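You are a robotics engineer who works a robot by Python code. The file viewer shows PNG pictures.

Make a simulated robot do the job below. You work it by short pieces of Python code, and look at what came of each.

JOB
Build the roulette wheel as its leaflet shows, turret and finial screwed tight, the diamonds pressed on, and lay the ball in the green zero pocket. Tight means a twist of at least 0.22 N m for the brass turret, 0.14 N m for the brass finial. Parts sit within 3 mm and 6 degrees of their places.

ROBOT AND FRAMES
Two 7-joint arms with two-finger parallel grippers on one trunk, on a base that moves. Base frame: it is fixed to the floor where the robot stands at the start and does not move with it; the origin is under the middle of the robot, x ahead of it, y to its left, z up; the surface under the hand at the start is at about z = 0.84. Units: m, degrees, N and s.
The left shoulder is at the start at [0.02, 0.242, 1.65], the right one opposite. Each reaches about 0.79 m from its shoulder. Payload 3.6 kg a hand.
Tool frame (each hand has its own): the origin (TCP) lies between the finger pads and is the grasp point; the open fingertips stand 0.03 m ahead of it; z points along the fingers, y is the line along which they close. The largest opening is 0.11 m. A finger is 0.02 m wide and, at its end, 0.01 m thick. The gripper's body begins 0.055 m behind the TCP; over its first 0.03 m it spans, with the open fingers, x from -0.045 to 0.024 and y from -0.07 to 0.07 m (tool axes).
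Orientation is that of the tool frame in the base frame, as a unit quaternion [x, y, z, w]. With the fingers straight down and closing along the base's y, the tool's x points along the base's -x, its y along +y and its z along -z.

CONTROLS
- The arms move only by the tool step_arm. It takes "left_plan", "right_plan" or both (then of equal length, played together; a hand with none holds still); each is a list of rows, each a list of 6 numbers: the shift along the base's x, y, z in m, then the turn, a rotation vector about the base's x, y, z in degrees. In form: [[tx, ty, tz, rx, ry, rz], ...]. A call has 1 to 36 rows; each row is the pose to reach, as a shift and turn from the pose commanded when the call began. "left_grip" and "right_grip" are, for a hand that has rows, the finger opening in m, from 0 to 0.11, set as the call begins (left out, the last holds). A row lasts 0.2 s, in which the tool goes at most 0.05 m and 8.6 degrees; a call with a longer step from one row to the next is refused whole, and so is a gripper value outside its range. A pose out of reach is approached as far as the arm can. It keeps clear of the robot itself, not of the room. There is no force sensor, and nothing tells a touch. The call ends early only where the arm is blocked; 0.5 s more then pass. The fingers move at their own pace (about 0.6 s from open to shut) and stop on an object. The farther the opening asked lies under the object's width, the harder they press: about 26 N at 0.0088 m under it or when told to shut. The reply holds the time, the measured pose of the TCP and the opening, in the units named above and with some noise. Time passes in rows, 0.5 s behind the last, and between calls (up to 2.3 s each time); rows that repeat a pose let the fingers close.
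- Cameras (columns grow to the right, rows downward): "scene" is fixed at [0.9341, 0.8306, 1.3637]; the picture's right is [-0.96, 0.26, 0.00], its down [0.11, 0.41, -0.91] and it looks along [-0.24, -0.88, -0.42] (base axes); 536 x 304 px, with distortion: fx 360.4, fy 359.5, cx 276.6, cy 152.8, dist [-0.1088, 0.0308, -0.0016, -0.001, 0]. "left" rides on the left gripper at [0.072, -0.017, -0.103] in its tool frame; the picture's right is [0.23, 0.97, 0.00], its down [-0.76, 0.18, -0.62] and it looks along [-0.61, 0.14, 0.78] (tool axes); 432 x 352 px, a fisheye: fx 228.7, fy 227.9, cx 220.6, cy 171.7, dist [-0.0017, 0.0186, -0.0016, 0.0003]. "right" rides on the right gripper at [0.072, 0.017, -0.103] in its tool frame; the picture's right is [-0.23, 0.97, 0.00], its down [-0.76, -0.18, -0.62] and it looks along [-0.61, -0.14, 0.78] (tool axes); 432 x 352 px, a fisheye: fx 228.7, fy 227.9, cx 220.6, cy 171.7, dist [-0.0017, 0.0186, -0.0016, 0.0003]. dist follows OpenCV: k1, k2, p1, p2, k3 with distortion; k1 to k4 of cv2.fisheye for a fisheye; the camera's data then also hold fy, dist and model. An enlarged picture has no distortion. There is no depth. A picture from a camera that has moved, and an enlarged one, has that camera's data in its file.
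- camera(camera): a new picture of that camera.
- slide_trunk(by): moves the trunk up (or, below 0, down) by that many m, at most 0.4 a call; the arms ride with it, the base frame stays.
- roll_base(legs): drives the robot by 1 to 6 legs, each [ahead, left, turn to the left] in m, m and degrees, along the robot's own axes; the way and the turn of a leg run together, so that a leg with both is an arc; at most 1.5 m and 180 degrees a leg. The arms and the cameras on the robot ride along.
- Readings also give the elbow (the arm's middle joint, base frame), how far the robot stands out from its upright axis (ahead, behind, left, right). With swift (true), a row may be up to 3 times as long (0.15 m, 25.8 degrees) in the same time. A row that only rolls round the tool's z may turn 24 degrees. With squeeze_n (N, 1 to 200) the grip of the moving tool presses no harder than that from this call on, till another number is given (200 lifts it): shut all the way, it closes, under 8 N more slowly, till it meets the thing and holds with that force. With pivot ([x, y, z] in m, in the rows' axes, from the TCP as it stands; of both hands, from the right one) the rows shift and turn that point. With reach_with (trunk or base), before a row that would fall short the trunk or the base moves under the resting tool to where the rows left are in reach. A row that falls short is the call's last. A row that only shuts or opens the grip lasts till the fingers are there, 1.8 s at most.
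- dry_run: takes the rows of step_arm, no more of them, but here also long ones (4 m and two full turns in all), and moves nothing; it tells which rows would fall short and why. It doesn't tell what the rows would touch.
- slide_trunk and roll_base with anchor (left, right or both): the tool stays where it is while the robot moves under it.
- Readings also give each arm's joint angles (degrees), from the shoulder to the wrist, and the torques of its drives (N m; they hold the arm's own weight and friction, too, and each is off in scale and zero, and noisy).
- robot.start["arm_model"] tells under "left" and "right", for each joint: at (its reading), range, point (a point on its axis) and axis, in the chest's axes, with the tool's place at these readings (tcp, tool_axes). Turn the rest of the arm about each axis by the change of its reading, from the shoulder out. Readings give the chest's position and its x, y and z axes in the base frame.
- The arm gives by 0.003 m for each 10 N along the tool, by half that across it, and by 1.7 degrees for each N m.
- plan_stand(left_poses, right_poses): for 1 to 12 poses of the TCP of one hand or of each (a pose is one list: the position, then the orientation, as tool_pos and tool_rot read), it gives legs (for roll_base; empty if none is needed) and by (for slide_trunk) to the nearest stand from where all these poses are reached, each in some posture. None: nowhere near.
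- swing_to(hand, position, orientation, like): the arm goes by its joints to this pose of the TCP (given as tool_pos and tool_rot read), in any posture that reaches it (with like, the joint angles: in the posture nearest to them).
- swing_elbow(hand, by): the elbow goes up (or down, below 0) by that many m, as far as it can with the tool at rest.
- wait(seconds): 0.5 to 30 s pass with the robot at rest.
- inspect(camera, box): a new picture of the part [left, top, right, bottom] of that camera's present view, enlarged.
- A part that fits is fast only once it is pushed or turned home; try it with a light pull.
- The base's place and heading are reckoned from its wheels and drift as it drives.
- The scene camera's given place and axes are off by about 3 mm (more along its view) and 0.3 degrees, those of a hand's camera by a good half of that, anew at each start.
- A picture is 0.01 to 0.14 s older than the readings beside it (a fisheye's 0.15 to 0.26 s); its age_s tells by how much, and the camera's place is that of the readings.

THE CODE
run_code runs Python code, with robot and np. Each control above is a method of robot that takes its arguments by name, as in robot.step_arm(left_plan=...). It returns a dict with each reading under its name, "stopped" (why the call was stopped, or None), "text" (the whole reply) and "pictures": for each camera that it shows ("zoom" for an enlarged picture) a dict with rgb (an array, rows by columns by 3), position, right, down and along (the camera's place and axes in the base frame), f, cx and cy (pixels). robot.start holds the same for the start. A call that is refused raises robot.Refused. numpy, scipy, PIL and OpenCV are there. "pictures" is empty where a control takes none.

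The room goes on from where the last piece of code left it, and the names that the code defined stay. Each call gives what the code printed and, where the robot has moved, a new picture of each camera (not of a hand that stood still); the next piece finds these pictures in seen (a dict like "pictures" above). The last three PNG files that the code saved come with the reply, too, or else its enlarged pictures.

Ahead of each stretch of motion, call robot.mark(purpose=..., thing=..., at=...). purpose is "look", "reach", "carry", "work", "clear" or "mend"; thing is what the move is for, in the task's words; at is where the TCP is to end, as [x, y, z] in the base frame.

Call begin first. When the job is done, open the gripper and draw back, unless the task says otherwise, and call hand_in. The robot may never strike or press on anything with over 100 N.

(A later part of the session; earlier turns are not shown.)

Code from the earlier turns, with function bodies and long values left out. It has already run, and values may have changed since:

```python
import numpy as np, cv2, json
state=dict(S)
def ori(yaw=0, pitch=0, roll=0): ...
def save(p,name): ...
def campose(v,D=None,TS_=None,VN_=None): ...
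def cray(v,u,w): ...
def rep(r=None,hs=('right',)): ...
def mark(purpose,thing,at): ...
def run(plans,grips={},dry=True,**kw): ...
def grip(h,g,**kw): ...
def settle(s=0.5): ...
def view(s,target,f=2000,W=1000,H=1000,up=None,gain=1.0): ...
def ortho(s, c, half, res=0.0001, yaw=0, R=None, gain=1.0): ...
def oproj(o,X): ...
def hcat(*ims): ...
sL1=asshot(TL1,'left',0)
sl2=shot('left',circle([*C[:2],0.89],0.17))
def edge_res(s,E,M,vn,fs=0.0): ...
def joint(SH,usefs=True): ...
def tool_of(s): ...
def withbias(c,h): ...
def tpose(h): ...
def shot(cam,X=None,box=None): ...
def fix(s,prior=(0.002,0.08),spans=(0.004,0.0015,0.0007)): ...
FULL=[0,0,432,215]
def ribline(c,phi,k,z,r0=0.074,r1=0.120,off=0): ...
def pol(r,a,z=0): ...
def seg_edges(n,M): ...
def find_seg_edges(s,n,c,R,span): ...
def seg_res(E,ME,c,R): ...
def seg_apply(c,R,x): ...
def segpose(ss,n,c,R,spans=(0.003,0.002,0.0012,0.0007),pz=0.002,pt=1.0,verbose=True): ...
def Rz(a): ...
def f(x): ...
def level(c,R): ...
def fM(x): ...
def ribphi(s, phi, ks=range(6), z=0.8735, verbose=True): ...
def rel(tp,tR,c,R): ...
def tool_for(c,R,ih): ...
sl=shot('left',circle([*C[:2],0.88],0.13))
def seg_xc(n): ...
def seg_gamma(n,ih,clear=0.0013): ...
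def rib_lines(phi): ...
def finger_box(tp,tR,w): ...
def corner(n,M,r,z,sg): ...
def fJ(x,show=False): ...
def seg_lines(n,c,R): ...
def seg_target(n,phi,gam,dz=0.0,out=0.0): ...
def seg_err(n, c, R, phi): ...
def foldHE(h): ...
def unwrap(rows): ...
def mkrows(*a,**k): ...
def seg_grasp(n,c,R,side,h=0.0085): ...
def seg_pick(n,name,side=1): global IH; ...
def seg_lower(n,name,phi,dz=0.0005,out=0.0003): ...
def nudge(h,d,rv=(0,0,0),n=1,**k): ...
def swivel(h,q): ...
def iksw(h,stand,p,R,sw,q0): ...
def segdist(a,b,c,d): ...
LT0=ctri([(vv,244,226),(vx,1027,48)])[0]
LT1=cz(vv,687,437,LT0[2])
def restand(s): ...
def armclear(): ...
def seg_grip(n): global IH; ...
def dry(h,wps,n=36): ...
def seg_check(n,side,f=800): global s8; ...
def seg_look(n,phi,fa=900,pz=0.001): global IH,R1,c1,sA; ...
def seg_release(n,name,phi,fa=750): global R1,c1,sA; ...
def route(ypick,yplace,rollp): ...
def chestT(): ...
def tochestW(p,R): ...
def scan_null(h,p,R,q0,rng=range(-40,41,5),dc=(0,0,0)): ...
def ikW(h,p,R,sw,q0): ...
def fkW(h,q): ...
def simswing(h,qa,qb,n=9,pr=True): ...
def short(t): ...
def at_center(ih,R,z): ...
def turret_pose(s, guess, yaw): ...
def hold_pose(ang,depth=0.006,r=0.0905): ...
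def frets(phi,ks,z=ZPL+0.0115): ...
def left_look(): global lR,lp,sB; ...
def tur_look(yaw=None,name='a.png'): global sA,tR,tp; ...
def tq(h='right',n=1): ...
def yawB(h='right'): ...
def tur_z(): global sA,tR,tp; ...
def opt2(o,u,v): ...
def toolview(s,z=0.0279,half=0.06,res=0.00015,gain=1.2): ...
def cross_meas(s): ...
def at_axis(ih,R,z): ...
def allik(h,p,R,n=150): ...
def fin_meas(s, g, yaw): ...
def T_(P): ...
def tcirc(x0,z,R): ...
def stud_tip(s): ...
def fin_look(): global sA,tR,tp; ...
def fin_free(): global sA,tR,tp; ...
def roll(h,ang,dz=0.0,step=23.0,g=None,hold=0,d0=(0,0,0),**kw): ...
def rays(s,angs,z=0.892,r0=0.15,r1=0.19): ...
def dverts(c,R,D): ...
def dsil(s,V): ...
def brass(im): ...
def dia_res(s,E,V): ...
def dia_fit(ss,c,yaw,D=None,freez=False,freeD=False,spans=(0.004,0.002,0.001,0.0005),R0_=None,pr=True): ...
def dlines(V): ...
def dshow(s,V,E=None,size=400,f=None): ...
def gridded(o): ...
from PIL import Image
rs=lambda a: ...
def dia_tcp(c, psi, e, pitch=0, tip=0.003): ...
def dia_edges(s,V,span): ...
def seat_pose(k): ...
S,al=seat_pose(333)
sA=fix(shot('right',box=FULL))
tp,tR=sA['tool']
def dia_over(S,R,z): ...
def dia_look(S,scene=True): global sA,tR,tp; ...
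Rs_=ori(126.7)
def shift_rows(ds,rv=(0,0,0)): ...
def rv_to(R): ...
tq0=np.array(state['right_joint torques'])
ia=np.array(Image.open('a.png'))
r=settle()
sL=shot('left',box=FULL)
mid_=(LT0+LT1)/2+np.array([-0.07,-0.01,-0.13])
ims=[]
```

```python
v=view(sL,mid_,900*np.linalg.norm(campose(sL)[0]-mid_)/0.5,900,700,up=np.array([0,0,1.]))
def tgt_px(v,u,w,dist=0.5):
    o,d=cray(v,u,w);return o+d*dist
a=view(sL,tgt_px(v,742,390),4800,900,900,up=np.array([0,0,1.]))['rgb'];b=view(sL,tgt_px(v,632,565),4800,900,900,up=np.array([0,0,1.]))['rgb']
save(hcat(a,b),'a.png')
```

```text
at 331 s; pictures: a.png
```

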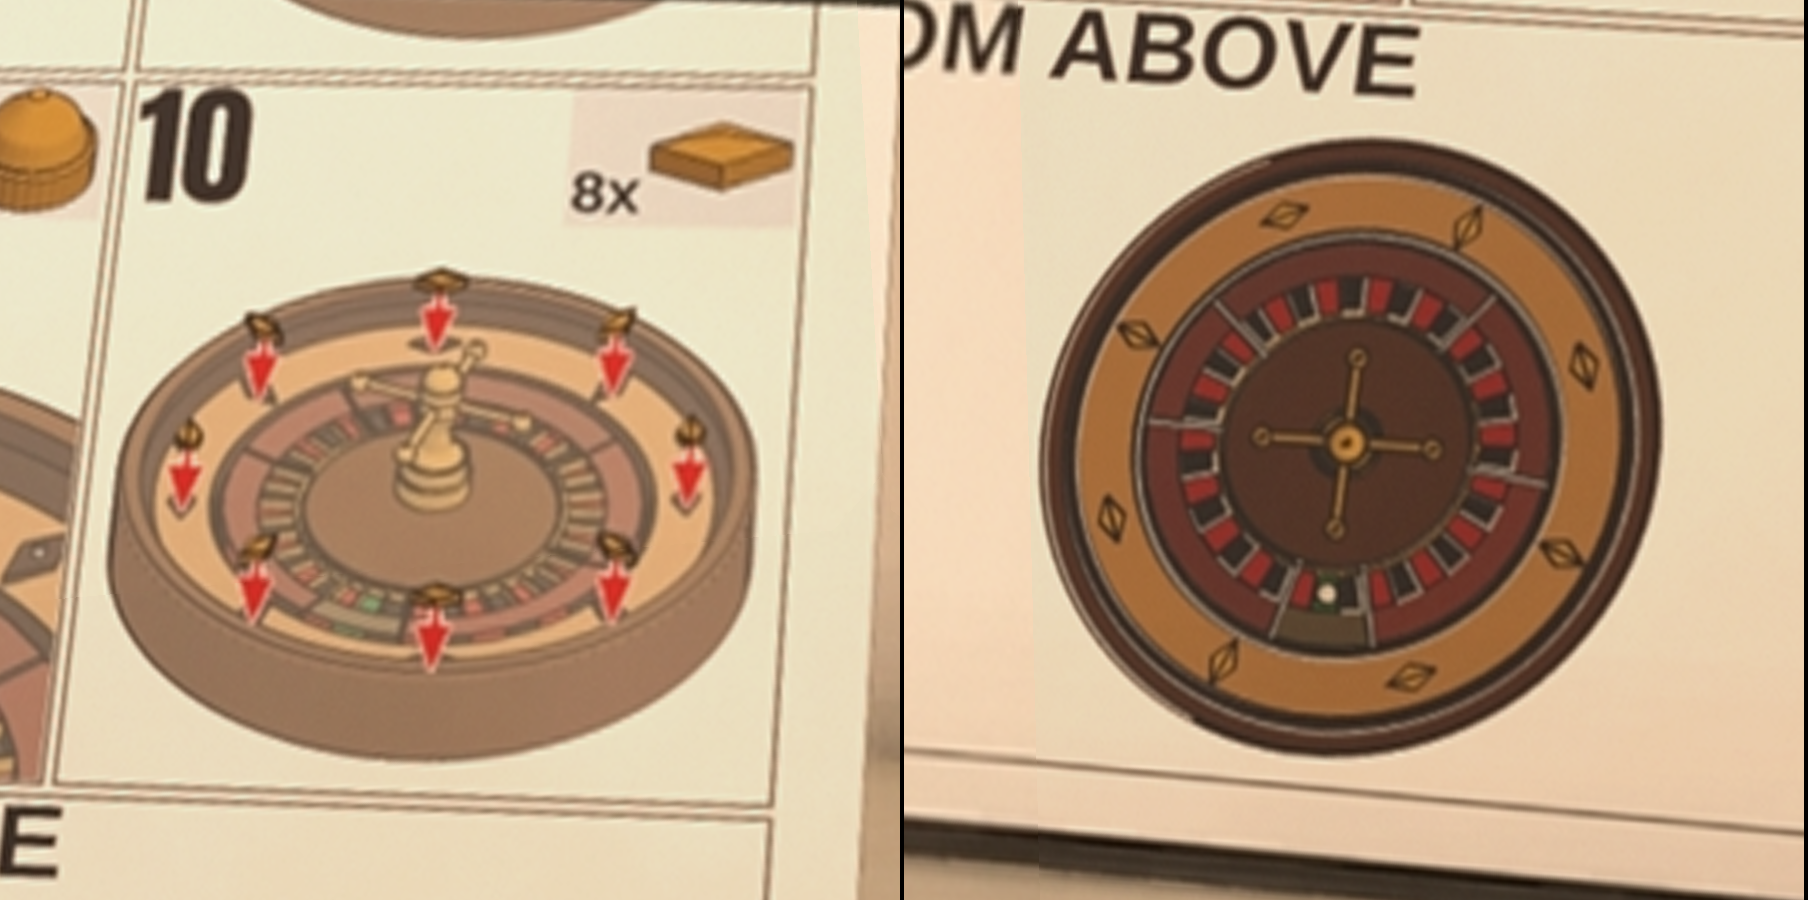

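```python
r=grip('right',0.018,squeeze_n=200);r=settle();rep(r);e_=dia_look(S)
```

```text
t=331.7 
  right [ 0.6387 -0.2971  0.9268] [126.59  -0.04  -0.01] w=0.0181 j [27, 98, -62, 123, 90, -62, 1] elb [ 0.692 -0.516  1.3  ] tq [4.4, 10.68, 5.13, 0.9, -0.12, -0.09, 0.09]
loc right n [59, 43, 35] med 0.41 in 0.95 dW [ 0.3446  0.0624 -0.3995] rot [-0.02  0.05  0.02]
  tool [ 0.6398 -0.2969  0.9267] [126.53  -0.07  -0.11]
  underside off the seat (mm) [0.02 0.16 1.5 ]
at 332 s; pictures: scene, right, a.png
```

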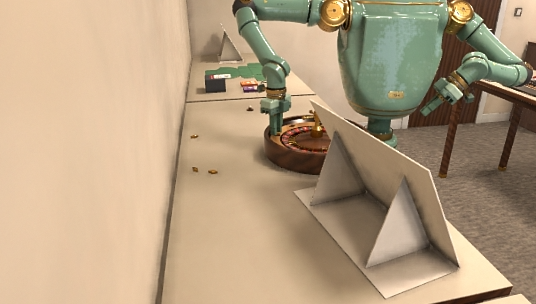

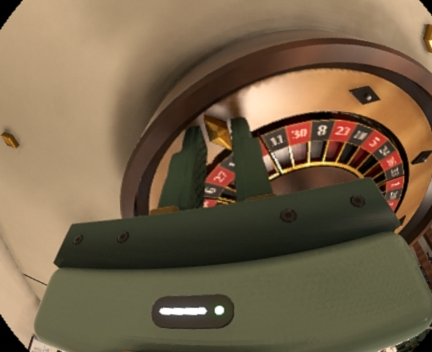

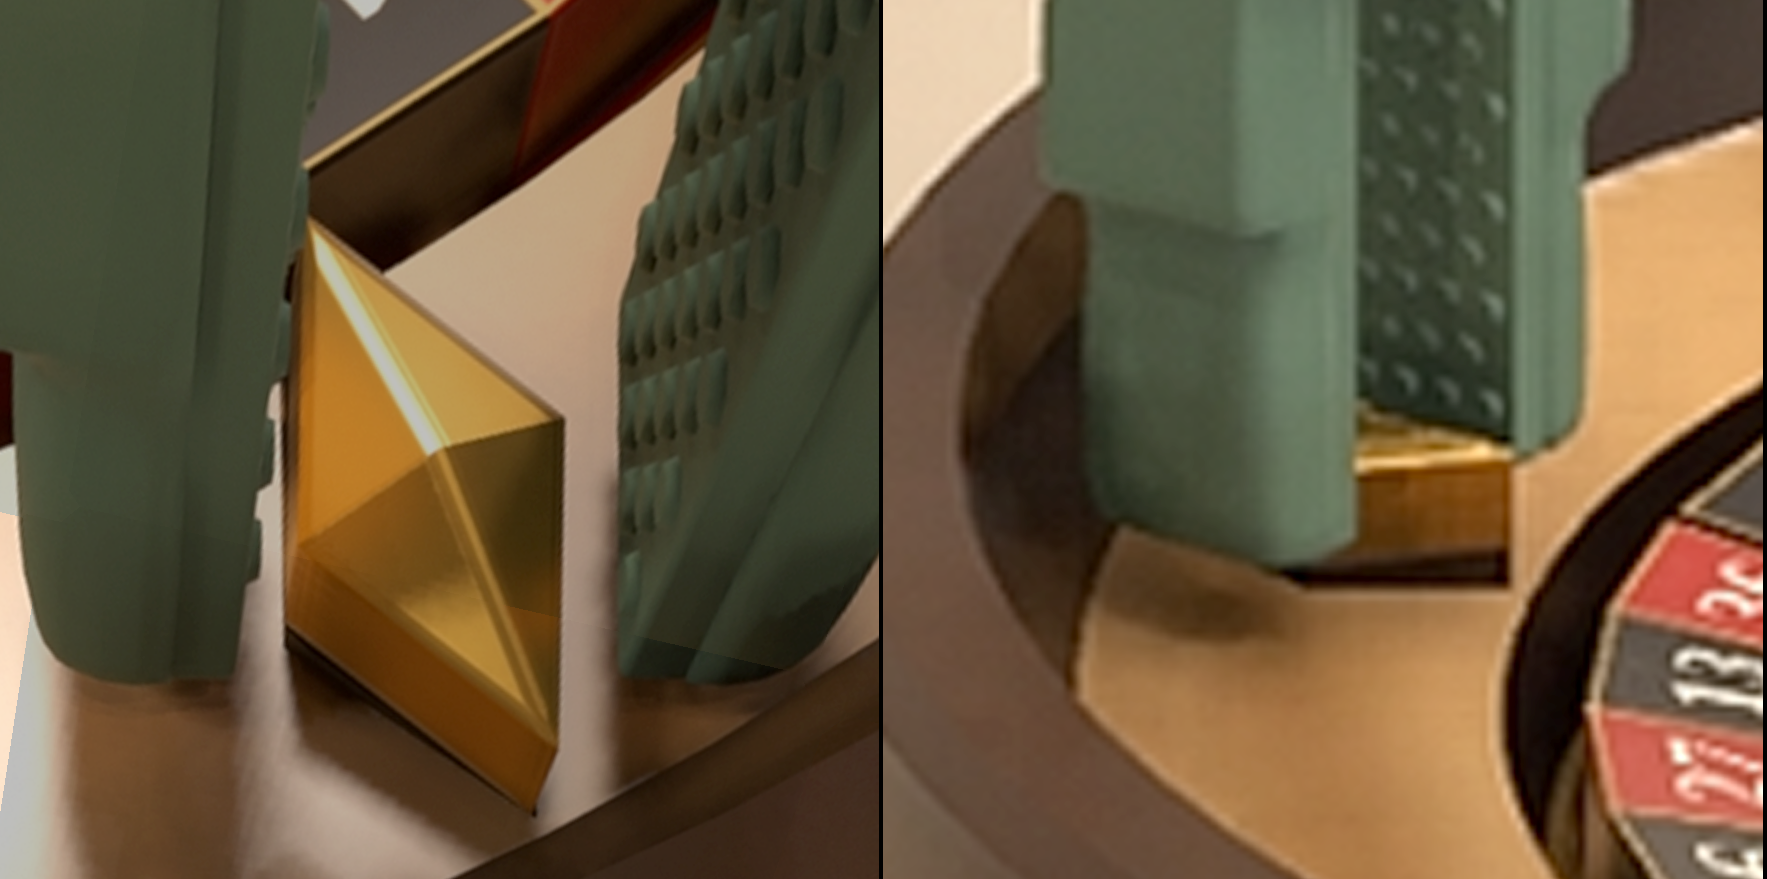

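```python
mark('work','diamond',[S[0],S[1],0.9328])
side=tR.apply([0,1,0]);d=np.r_[(S-tp)[:2],0]+0.003*side*[1,1,0]
r=run({'right':shift_rows([[0,0,0.005],[0,0,0.009]])},dry=False)
tq0=np.array(state['right_joint torques'])
r=run({'right':shift_rows([d*0.5,d,d+[0,0,-0.002],d+[0,0,-0.006],d+[0,0,-0.011],d+[0,0,-0.016],d+[0,0,-0.016]])},{'right':0.0},dry=False);r=settle();rep(r);print(np.array(state['right_joint torques'])-tq0);e_=dia_look(S)
```

```text
t=334.4 
  right [ 0.6386 -0.3012  0.932 ] [126.56  -0.26  -0.81] w=0.0002 j [26, 99, -62, 124, 89, -62, 2] elb [ 0.693 -0.519  1.304] tq [-1.81, 2.56, -0.79, 0.37, 0.16, 0.88, 0.14]
[-6.37 -8.02 -5.83 -0.32  0.23  1.01  0.1 ]
loc right n [51, 52, 31] med 0.33 in 0.96 dW [0.0421 0.8573 0.4873] rot [-0.01  0.    0.03]
  tool [ 0.6384 -0.3004  0.9329] [126.57  -0.28  -0.85]
  underside off the seat (mm) [-1.02 -3.16  7.66]
at 334 s; pictures: scene, right, a.png
```

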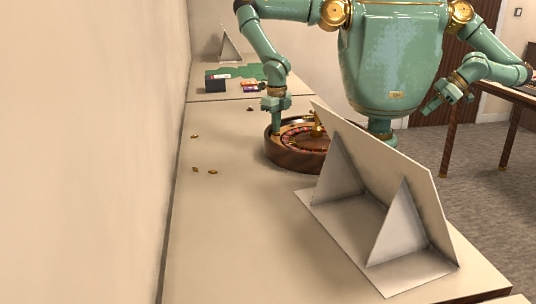

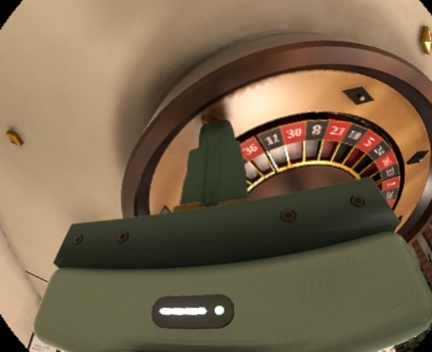

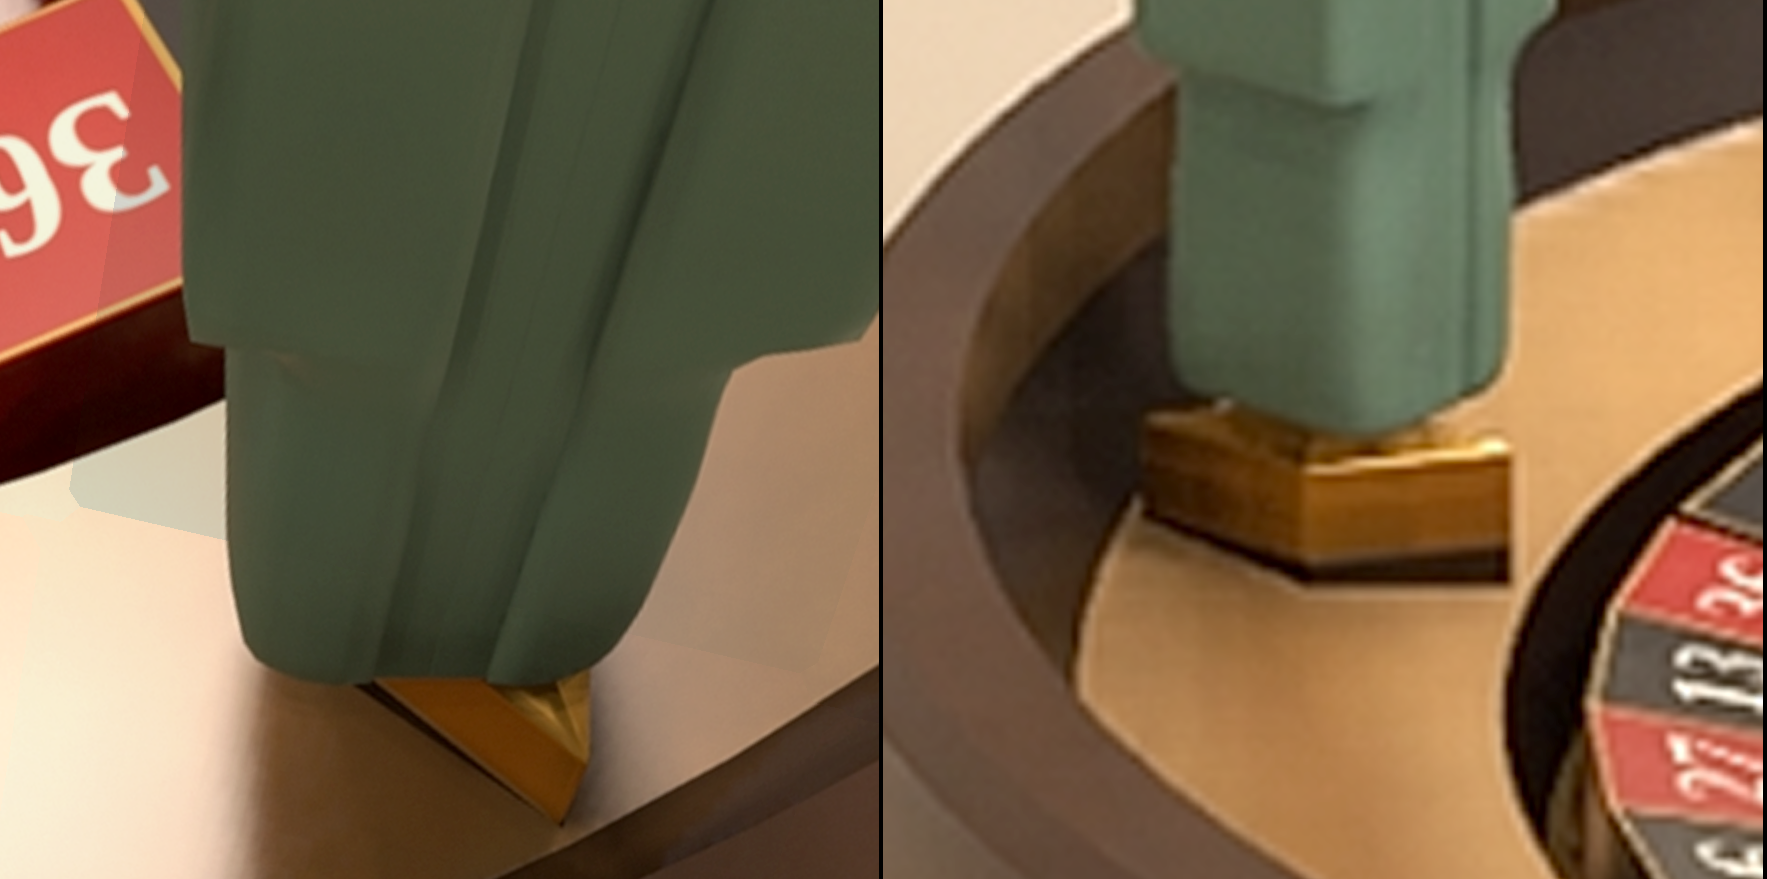

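```python
IHd=np.array([0.0017,0.0001,0.0327])
tgt=dia_over(S,Rs_,0.0003);d=tgt-tp;cmd_gap=0.9329-(0.9267+0.009-0.016)
r=run({'right':shift_rows([[0,0,0.007],[0,0,cmd_gap+0.002]])},dry=False)
r=run({'right':shift_rows([[d[0]*0.5,d[1]*0.5,0],[d[0],d[1],0],[d[0],d[1],-0.002],[d[0],d[1],d[2]-0.002]])},{'right':0.019},dry=False);r=settle();rep(r);e_=dia_look(S)
ia=np.array(Image.open('a.png'))
r=grip('right',0.0,squeeze_n=1.5);r=settle();print(state['right_gripper_width']);e_=dia_look(S);ib=np.array(Image.open('a.png'))
r=run({'right':shift_rows([[0,0,0.001],[0,0,0.002]])},dry=False);r=settle();rep(r);e_=dia_look(S)
save(np.vstack([ia[200:],ib[200:]]),'b.png')
```

```text
t=336.9 
  right [ 0.6405 -0.2956  0.9255] [126.49   0.03  -0.15] w=0.0191 j [26, 98, -61, 123, 89, -62, 1] elb [ 0.693 -0.517  1.297] tq [4.64, 11.26, 4.96, 0.68, -0.11, -0.08, 0.07]
loc right n [60, 42, 37] med 0.39 in 0.94 dW [-0.7412  0.4863  0.6169] rot [-0.08 -0.01  0.04]
  tool [ 0.6397 -0.2961  0.9255] [126.5   -0.03  -0.12]
  underside off the seat (mm) [0.11 0.77 0.77]
0.0133
loc right n [58, 40, 37] med 0.43 in 0.95 dW [-0.7204  0.4659  0.3876] rot [-0.09  0.02  0.04]
  tool [ 0.6393 -0.2966  0.9249] [126.47  -0.04   0.06]
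  underside off the seat (mm) [-0.46  0.19  0.17]
t=339.8 
  right [ 0.64   -0.2967  0.9262] [126.45  -0.28   0.15] w=0.0133 j [26, 98, -61, 123, 90, -62, 1] elb [ 0.696 -0.516  1.296] tq [5.61, 11.64, 5.98, 0.52, -0.35, -0.07, 0.08]
loc right n [58, 43, 36] med 0.43 in 0.93 dW [-1.1695  0.3658  0.4683] rot [0.07 0.11 0.06]
  tool [ 0.6394 -0.2965  0.9265] [126.47  -0.11   0.14]
  underside off the seat (mm) [-0.37  0.27  1.75]
at 340 s; pictures: scene, right, a.png, b.png
```

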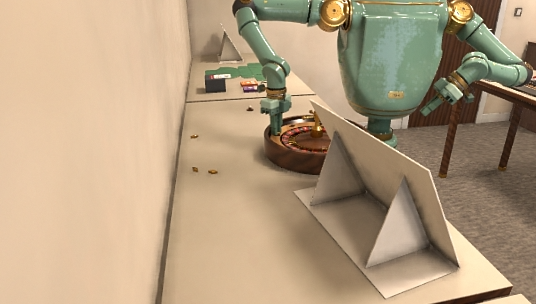

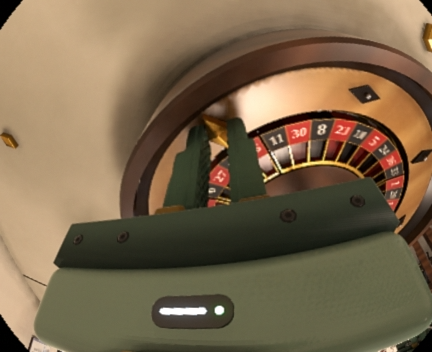

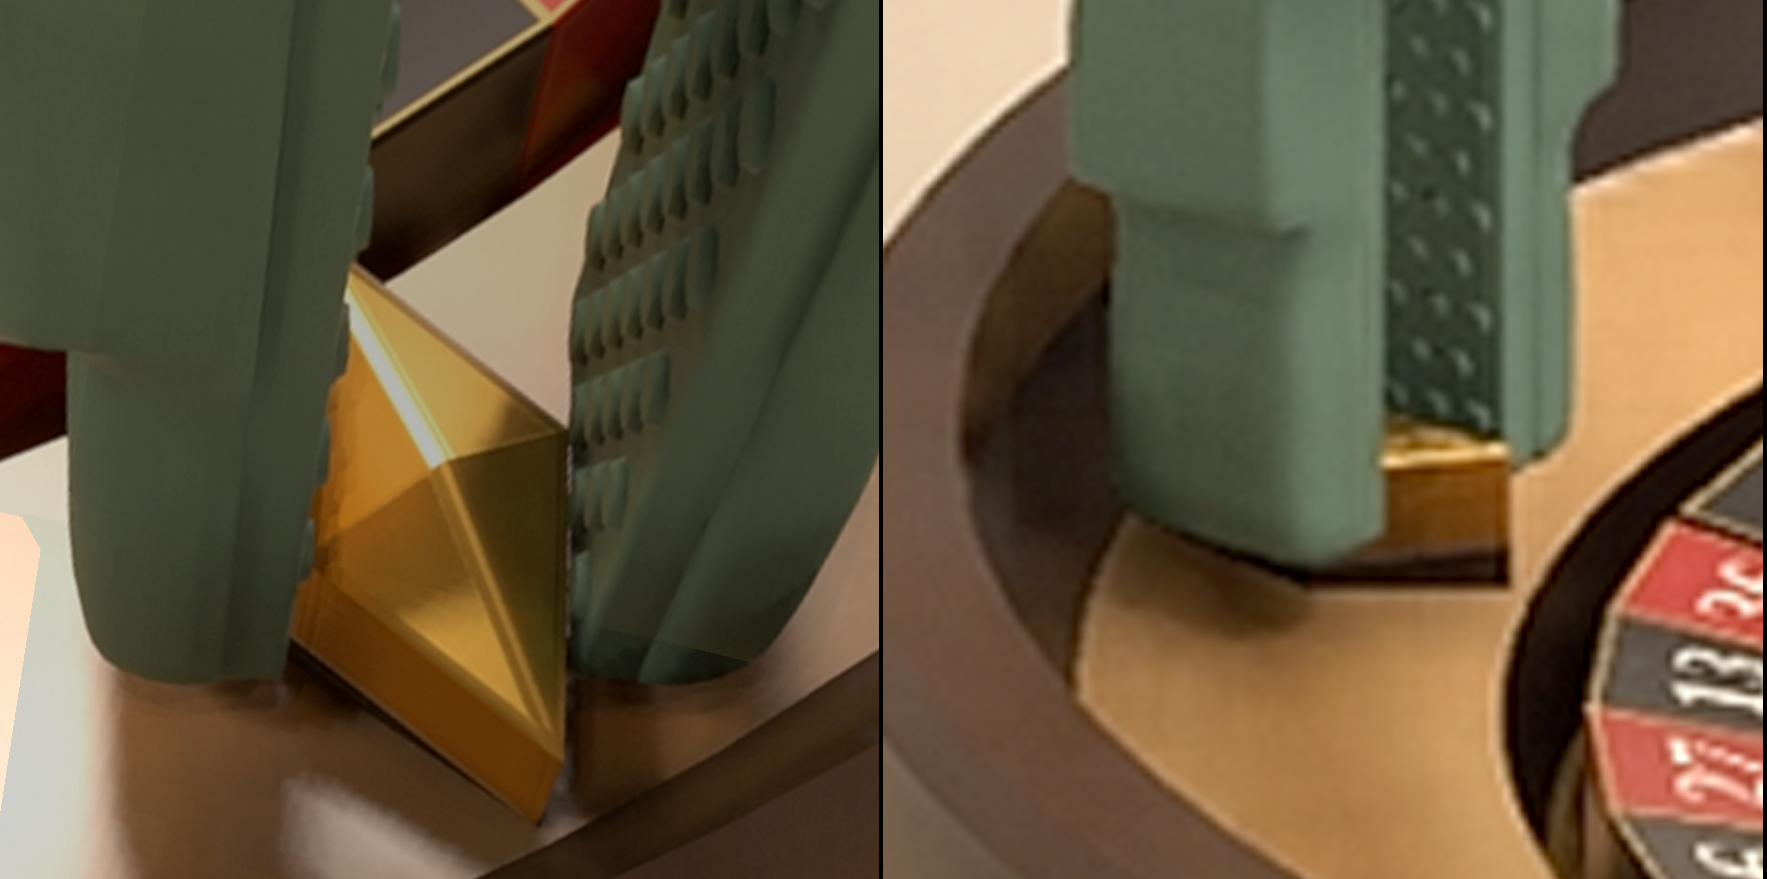

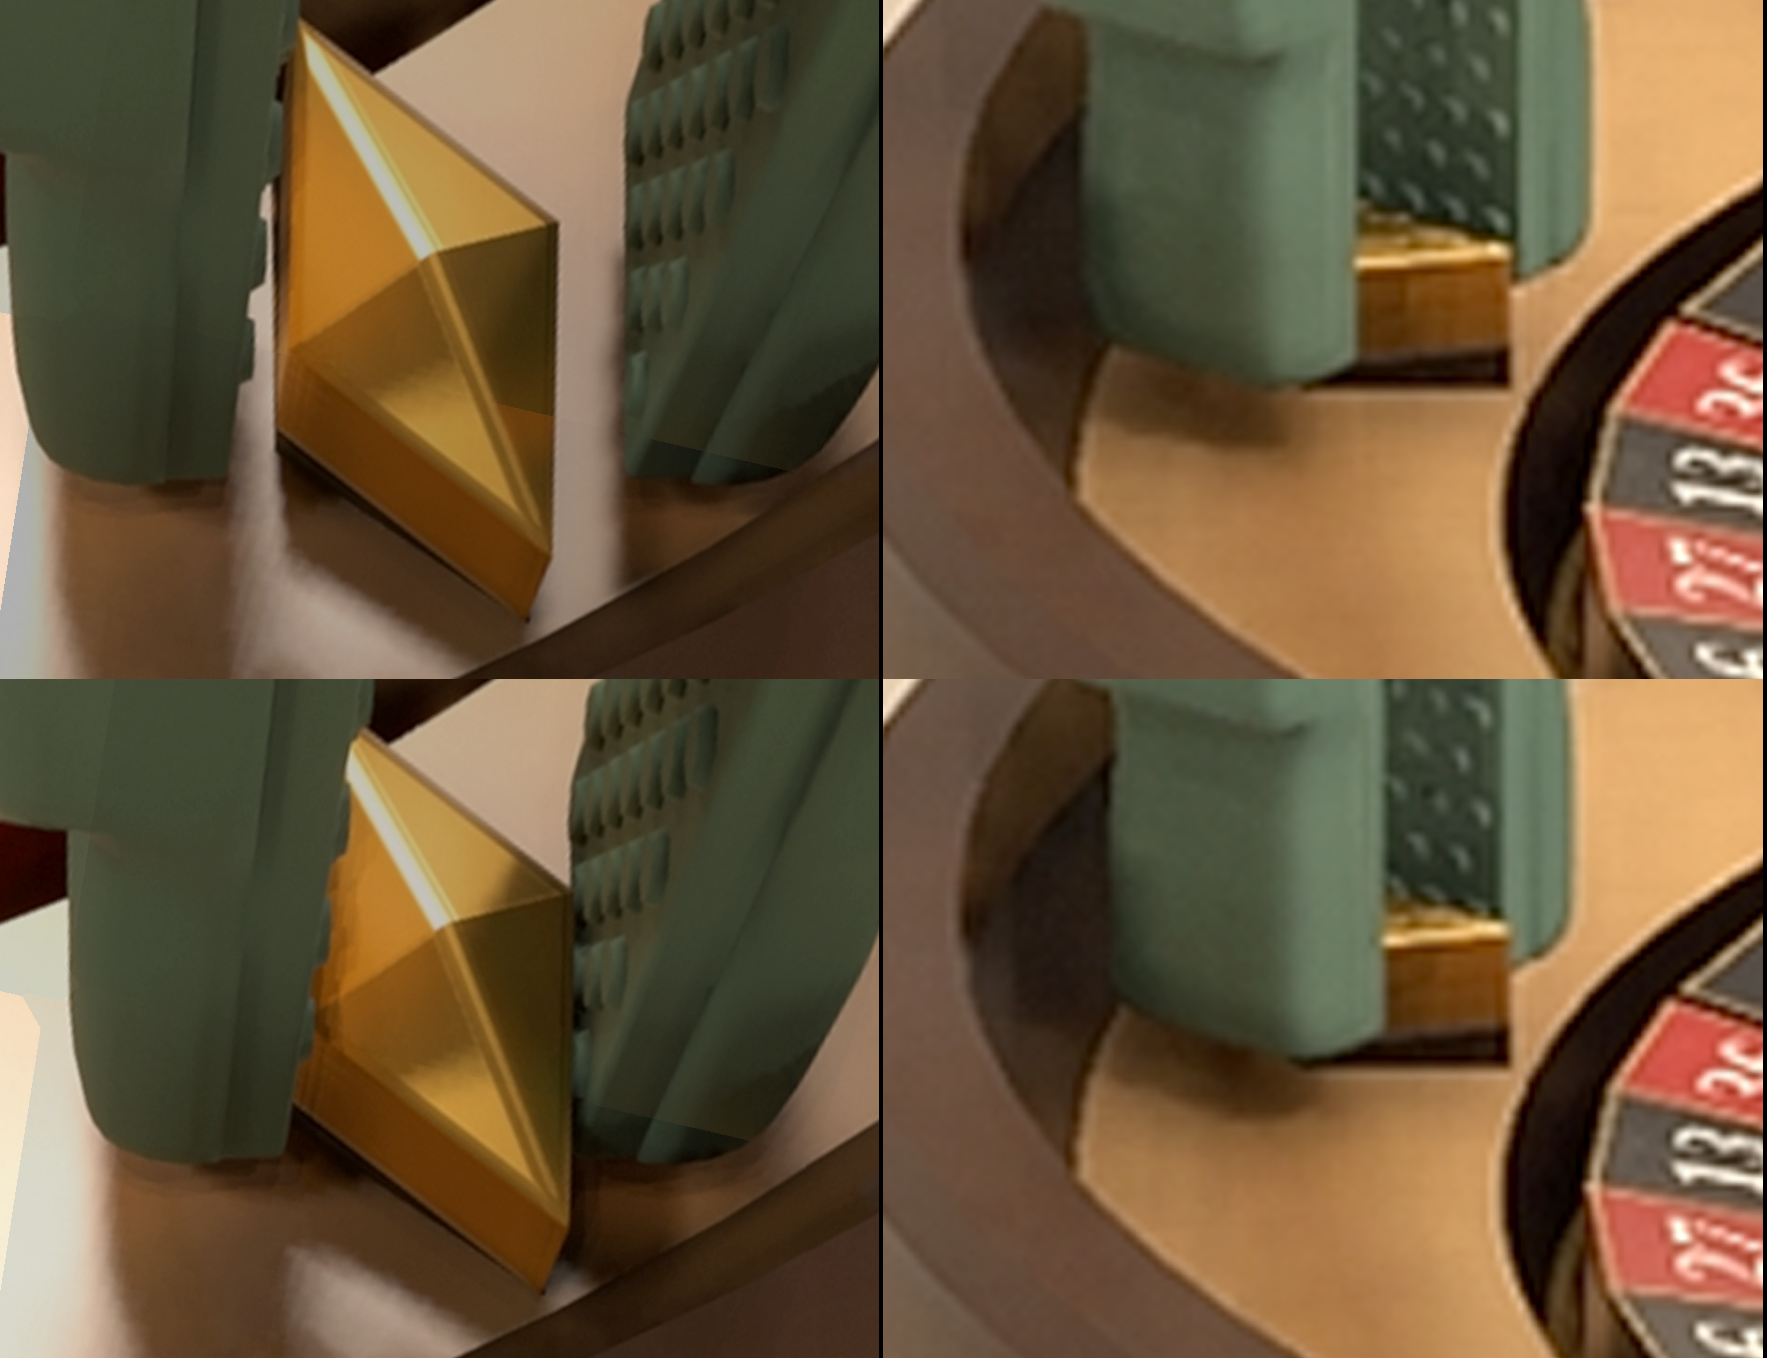

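```python
tq1=np.array(state['right_joint torques'])
r=run({'right':shift_rows([[0.0002,0.0001,0]]*3+[[0.0002,0.0001,0.0008],[0.0002,0.0001,0.0016]])},{'right':0.0},dry=False,squeeze_n=15);r=settle();rep(r);print(np.array(state['right_joint torques'])-tq1);e_=dia_look(S)
```

```text
t=341.6 
  right [ 0.638  -0.2956  0.9288] [126.47   0.32  -0.22] w=0.0132 j [26, 99, -61, 123, 90, -62, 1] elb [ 0.694 -0.518  1.299] tq [5.0, 11.07, 5.3, 0.45, -0.28, -0.08, 0.08]
[-0.61 -0.57 -0.68 -0.07  0.07 -0.01  0.  ]
loc right n [59, 42, 33] med 0.41 in 0.95 dW [ 0.3488 -0.3848  0.3249] rot [-0.03  0.05  0.06]
  tool [ 0.6397 -0.2965  0.9285] [126.46   0.2   -0.22]
  underside off the seat (mm) [-0.01  0.48  3.8 ]
at 342 s; pictures: scene, a.png
```

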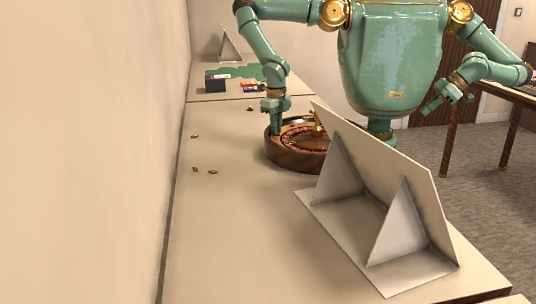

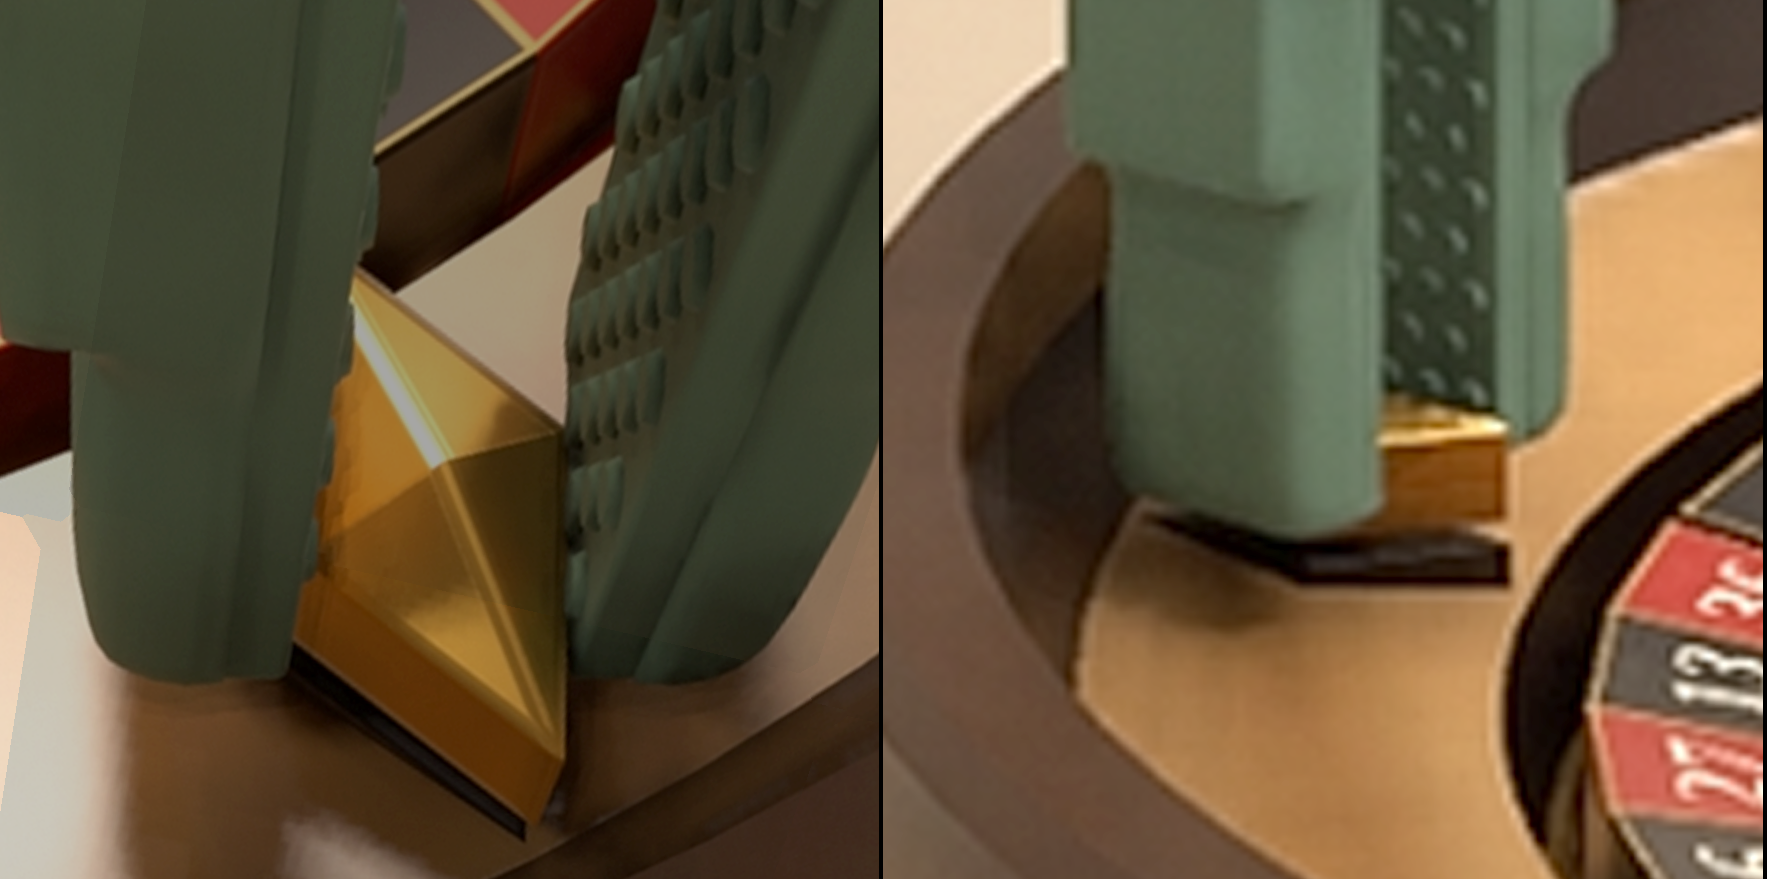

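```python
tq0=np.array(state['right_joint torques'])
r=run({'right':shift_rows([[0,-0.0001,0],[0,-0.0001,-0.003],[0,-0.0001,-0.006],[0,-0.0001,-0.009],[0,-0.0001,-0.009],[0,-0.0001,-0.0055],[0,-0.0001,-0.0028]])},{'right':0.0},dry=False,squeeze_n=200);r=settle();rep(r);print(np.array(state['right_joint torques'])-tq0)
def seat_view(s,S,al): return ortho(s,S,0.019,0.00005,yaw=al,gain=1.4)['rgb']
e_=dia_look(S);ia=seat_view(sA,S,126.7);ta=toolview(sA,0.0253,0.019,0.00005)['rgb']
r=run({'right':shift_rows([[0,0,0]],(0,0,4))},dry=False);print(state['right_joint torques']);r=settle();rep(r);e_=dia_look(S);ib=seat_view(sA,S,126.7);tb=toolview(sA,0.0253,0.019,0.00005)['rgb']
save(np.vstack([hcat(ia,ib),hcat(ta,tb)]),'b.png')
```

```text
t=343.7 
  right [ 0.6393 -0.2979  0.9272] [126.56   0.13  -0.22] w=0.0129 j [26, 98, -61, 123, 89, -62, 1] elb [ 0.693 -0.518  1.298] tq [4.68, 10.66, 5.01, 0.48, -0.33, 0.02, 0.04]
[-0.32 -0.41 -0.29  0.03 -0.05  0.1  -0.04]
loc right n [59, 40, 36] med 0.45 in 0.96 dW [ 0.4474  1.148  -0.294 ] rot [-0.04  0.1  -0.04]
  tool [ 0.6395 -0.2963  0.9265] [126.46   0.15  -0.17]
  underside off the seat (mm) [-0.2   0.65  1.8 ]
[4.46, 11.64, 5.24, -0.27, -0.6, -0.23, 0.05]
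t=344.7 
  right [ 0.6401 -0.2958  0.9265] [130.4    0.28  -0.01] w=0.0129 j [26, 98, -61, 123, 90, -61, -3] elb [ 0.693 -0.518  1.298] tq [4.81, 11.41, 5.18, -0.3, -0.57, -0.27, 0.07]
loc right n [51, 47, 25] med 0.45 in 0.93 dW [-0.0534  0.4961  0.0244] rot [-0.03  0.02  0.04]
  tool [ 0.6397 -0.2965  0.9267] [130.48   0.23  -0.07]
  underside off the seat (mm) [0.01 0.56 1.99]
at 345 s; pictures: scene, right, a.png, b.png
```

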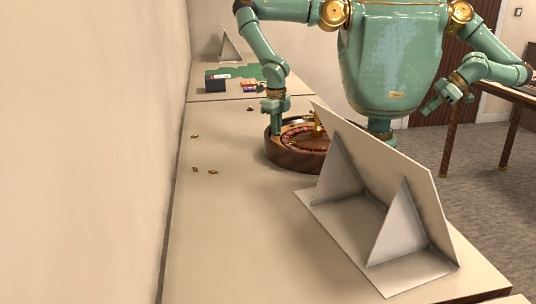

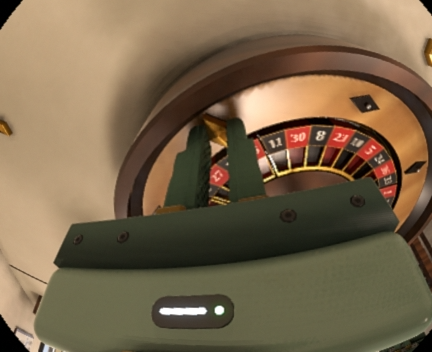

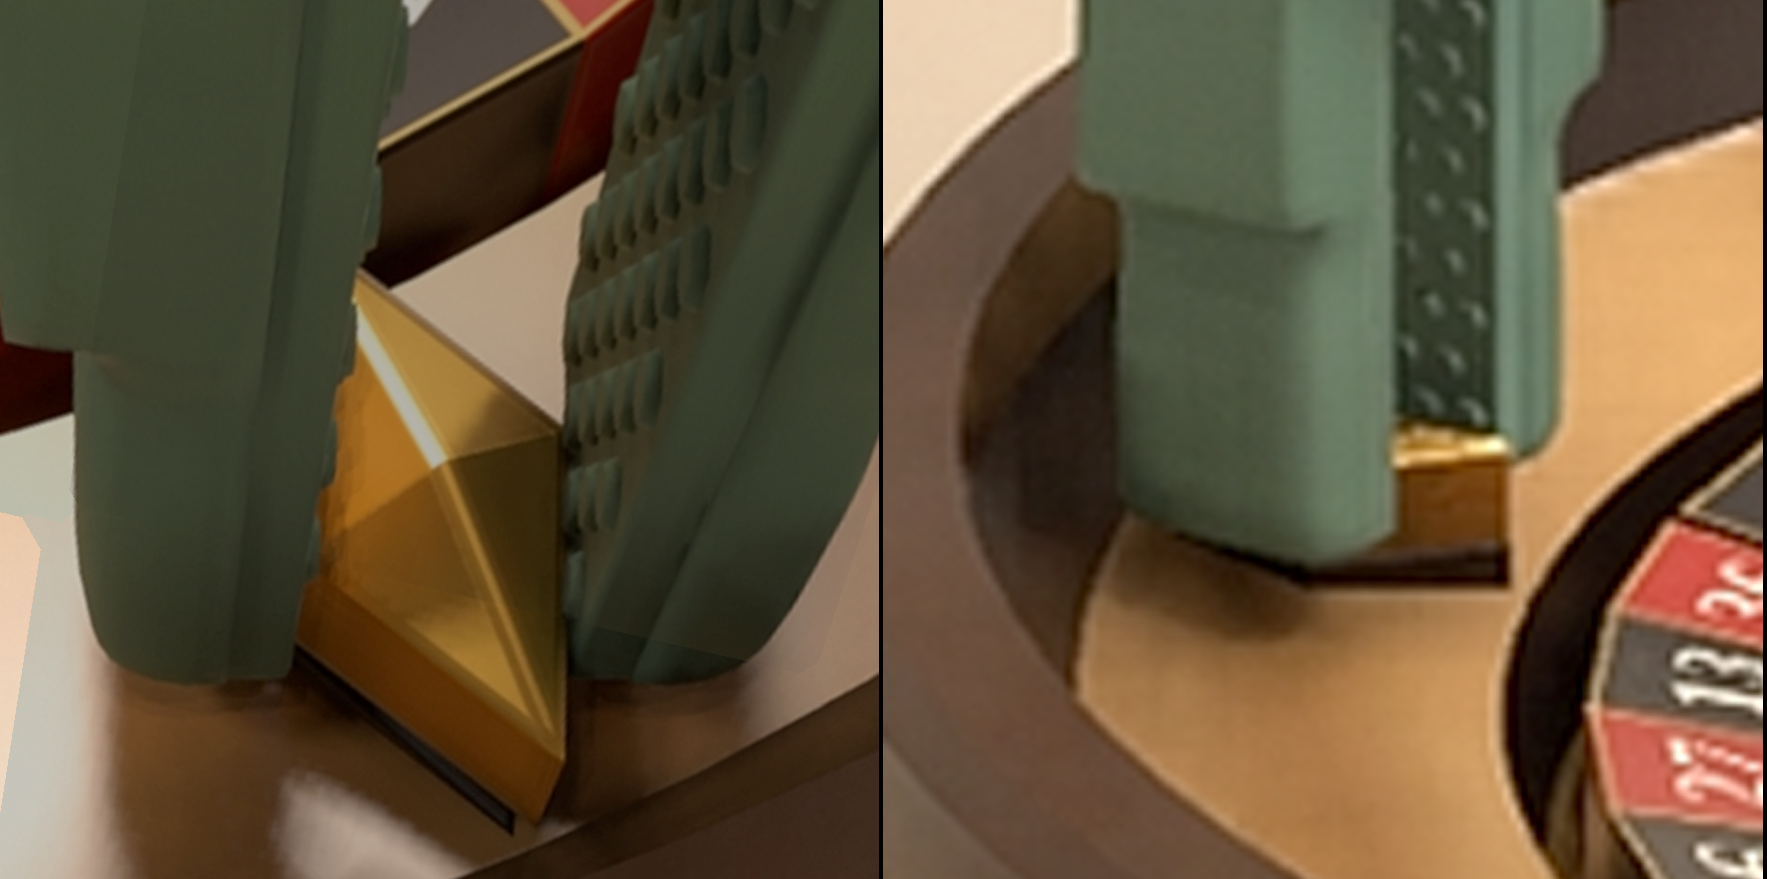

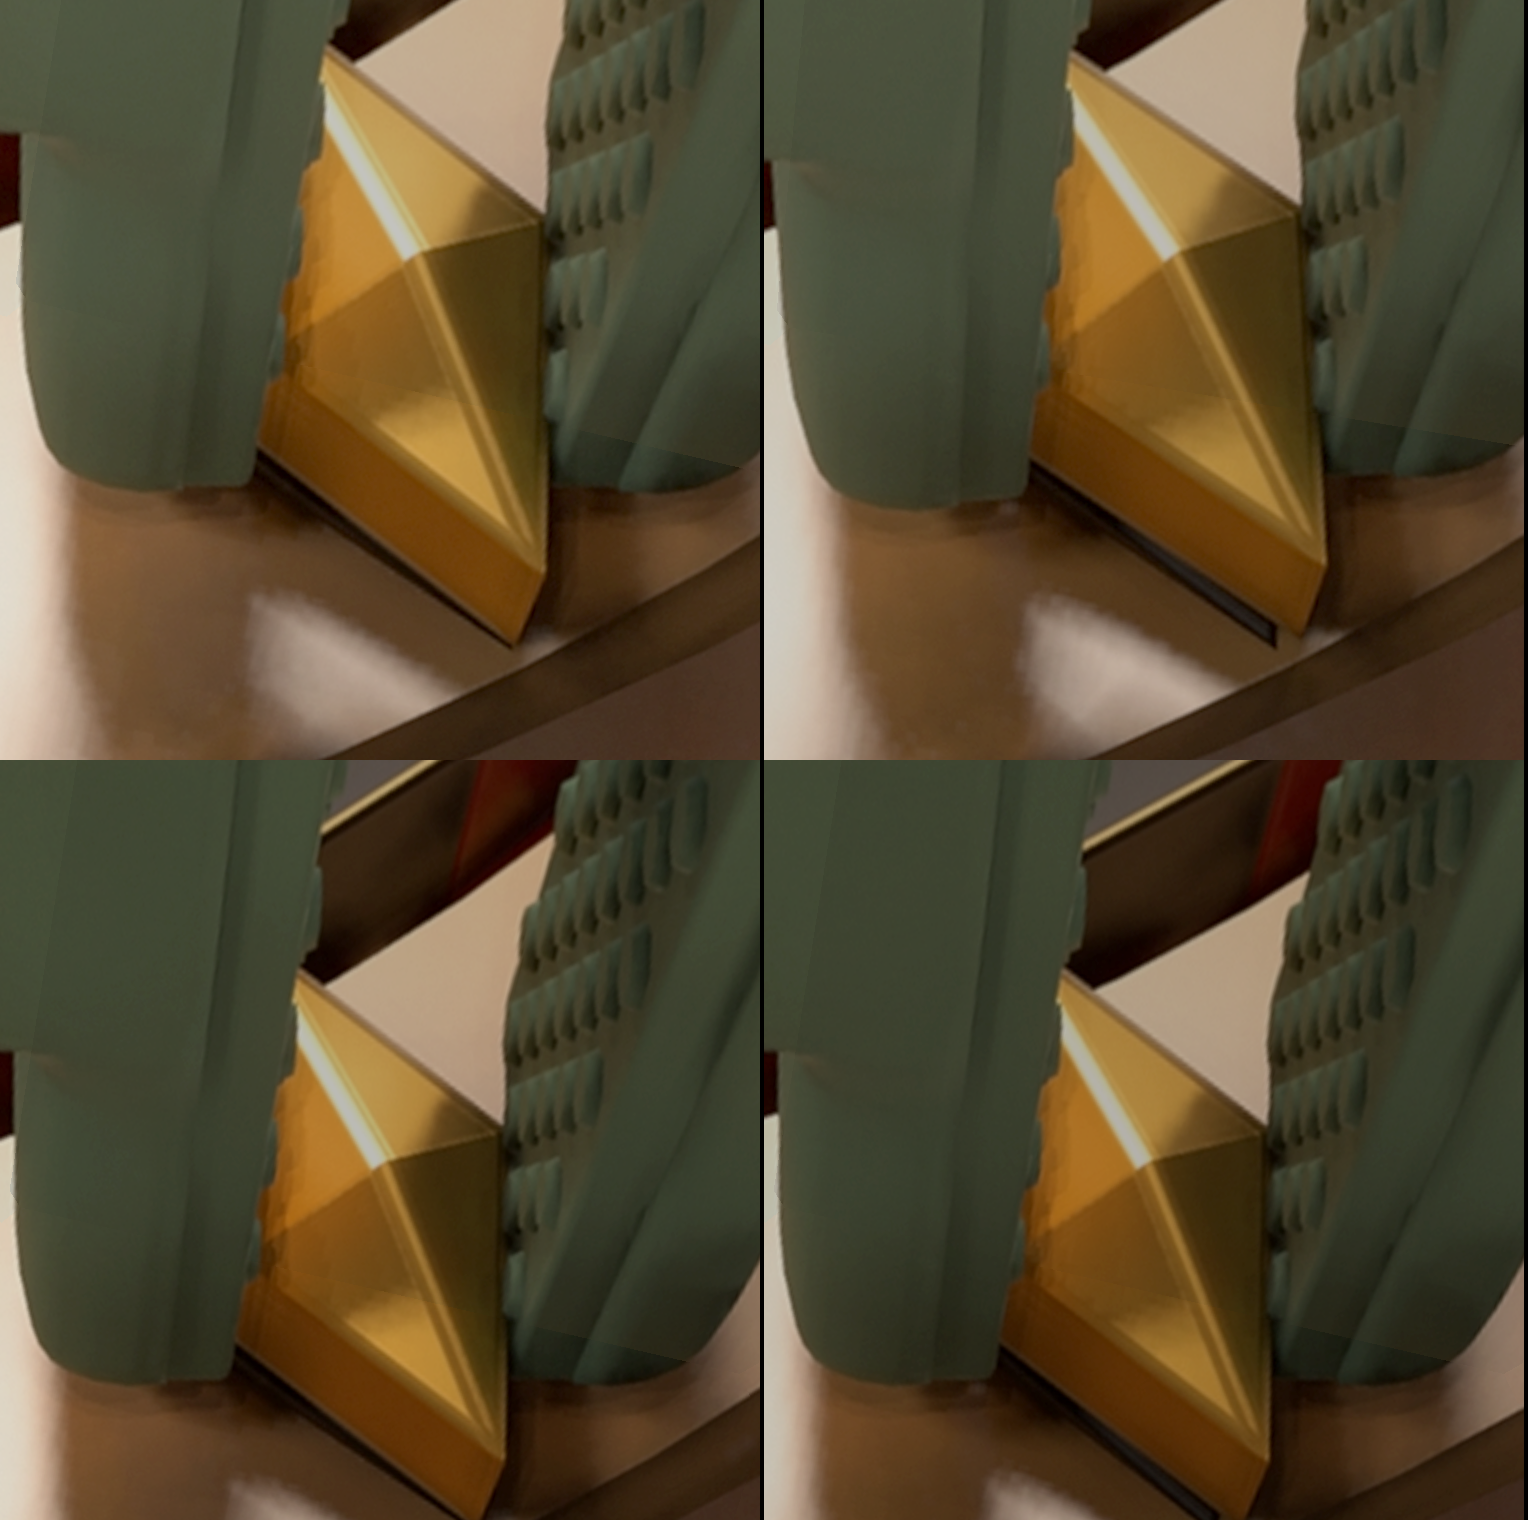

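```python
IHd=np.array([0.0017,0.0002,0.0345]);Rs_=ori(126.2)
mark('mend','diamond',dia_over(S,Rs_,0))
rv=rv_to(Rs_)
r=run({'right':[shift_rows([[0,0,0.003]],rv*0.5)[0],*shift_rows([[0,0,0.012],[0,0,0.026],[0,0,0.026],[0,0,0.014],[0,0,0.008]],rv)]},dry=False);r=settle();rep(r);tq0=np.array(state['right_joint torques']);e_=dia_look(S)
d=-e_;z0=e_[2]
r=run({'right':shift_rows([[d[0],d[1],-0.001],[d[0],d[1],0.004-z0],[d[0],d[1],0.0012-z0]])},dry=False);r=settle();rep(r);print(np.array(state['right_joint torques'])-tq0);e_=dia_look(S)
```

```text
t=346.9 
  right [ 0.6395 -0.2978  0.9341] [126.59  -0.18  -0.24] w=0.0129 j [30, 99, -64, 124, 91, -63, 2] elb [ 0.693 -0.519  1.301] tq [4.59, 10.27, 5.1, 0.8, -0.12, -0.07, 0.06]
loc right n [60, 55, 36] med 0.39 in 0.91 dW [0.3296 1.2296 0.1789] rot [-0.03  0.04 -0.07]
  tool [ 0.64   -0.2971  0.9342] [126.48  -0.17  -0.23]
  underside off the seat (mm) [ 0.36 -0.26  7.7 ]
t=348.2 
  right [ 0.6403 -0.2957  0.928 ] [126.36  -0.14  -0.06] w=0.0129 j [30, 98, -64, 123, 90, -63, 2] elb [ 0.694 -0.518  1.294] tq [5.05, 11.05, 5.46, 0.7, -0.26, -0.07, 0.06]
[ 0.46  0.78  0.36 -0.1  -0.14  0.    0.  ]
loc right n [58, 41, 35] med 0.39 in 0.96 dW [-0.8472  0.7942 -0.5991] rot [-0.01 -0.03  0.02]
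  tool [ 0.6391 -0.2962  0.9272] [126.45  -0.16  -0.13]
  underside off the seat (mm) [-0.51  0.61  0.7 ]
at 348 s; pictures: scene, right, a.png
```

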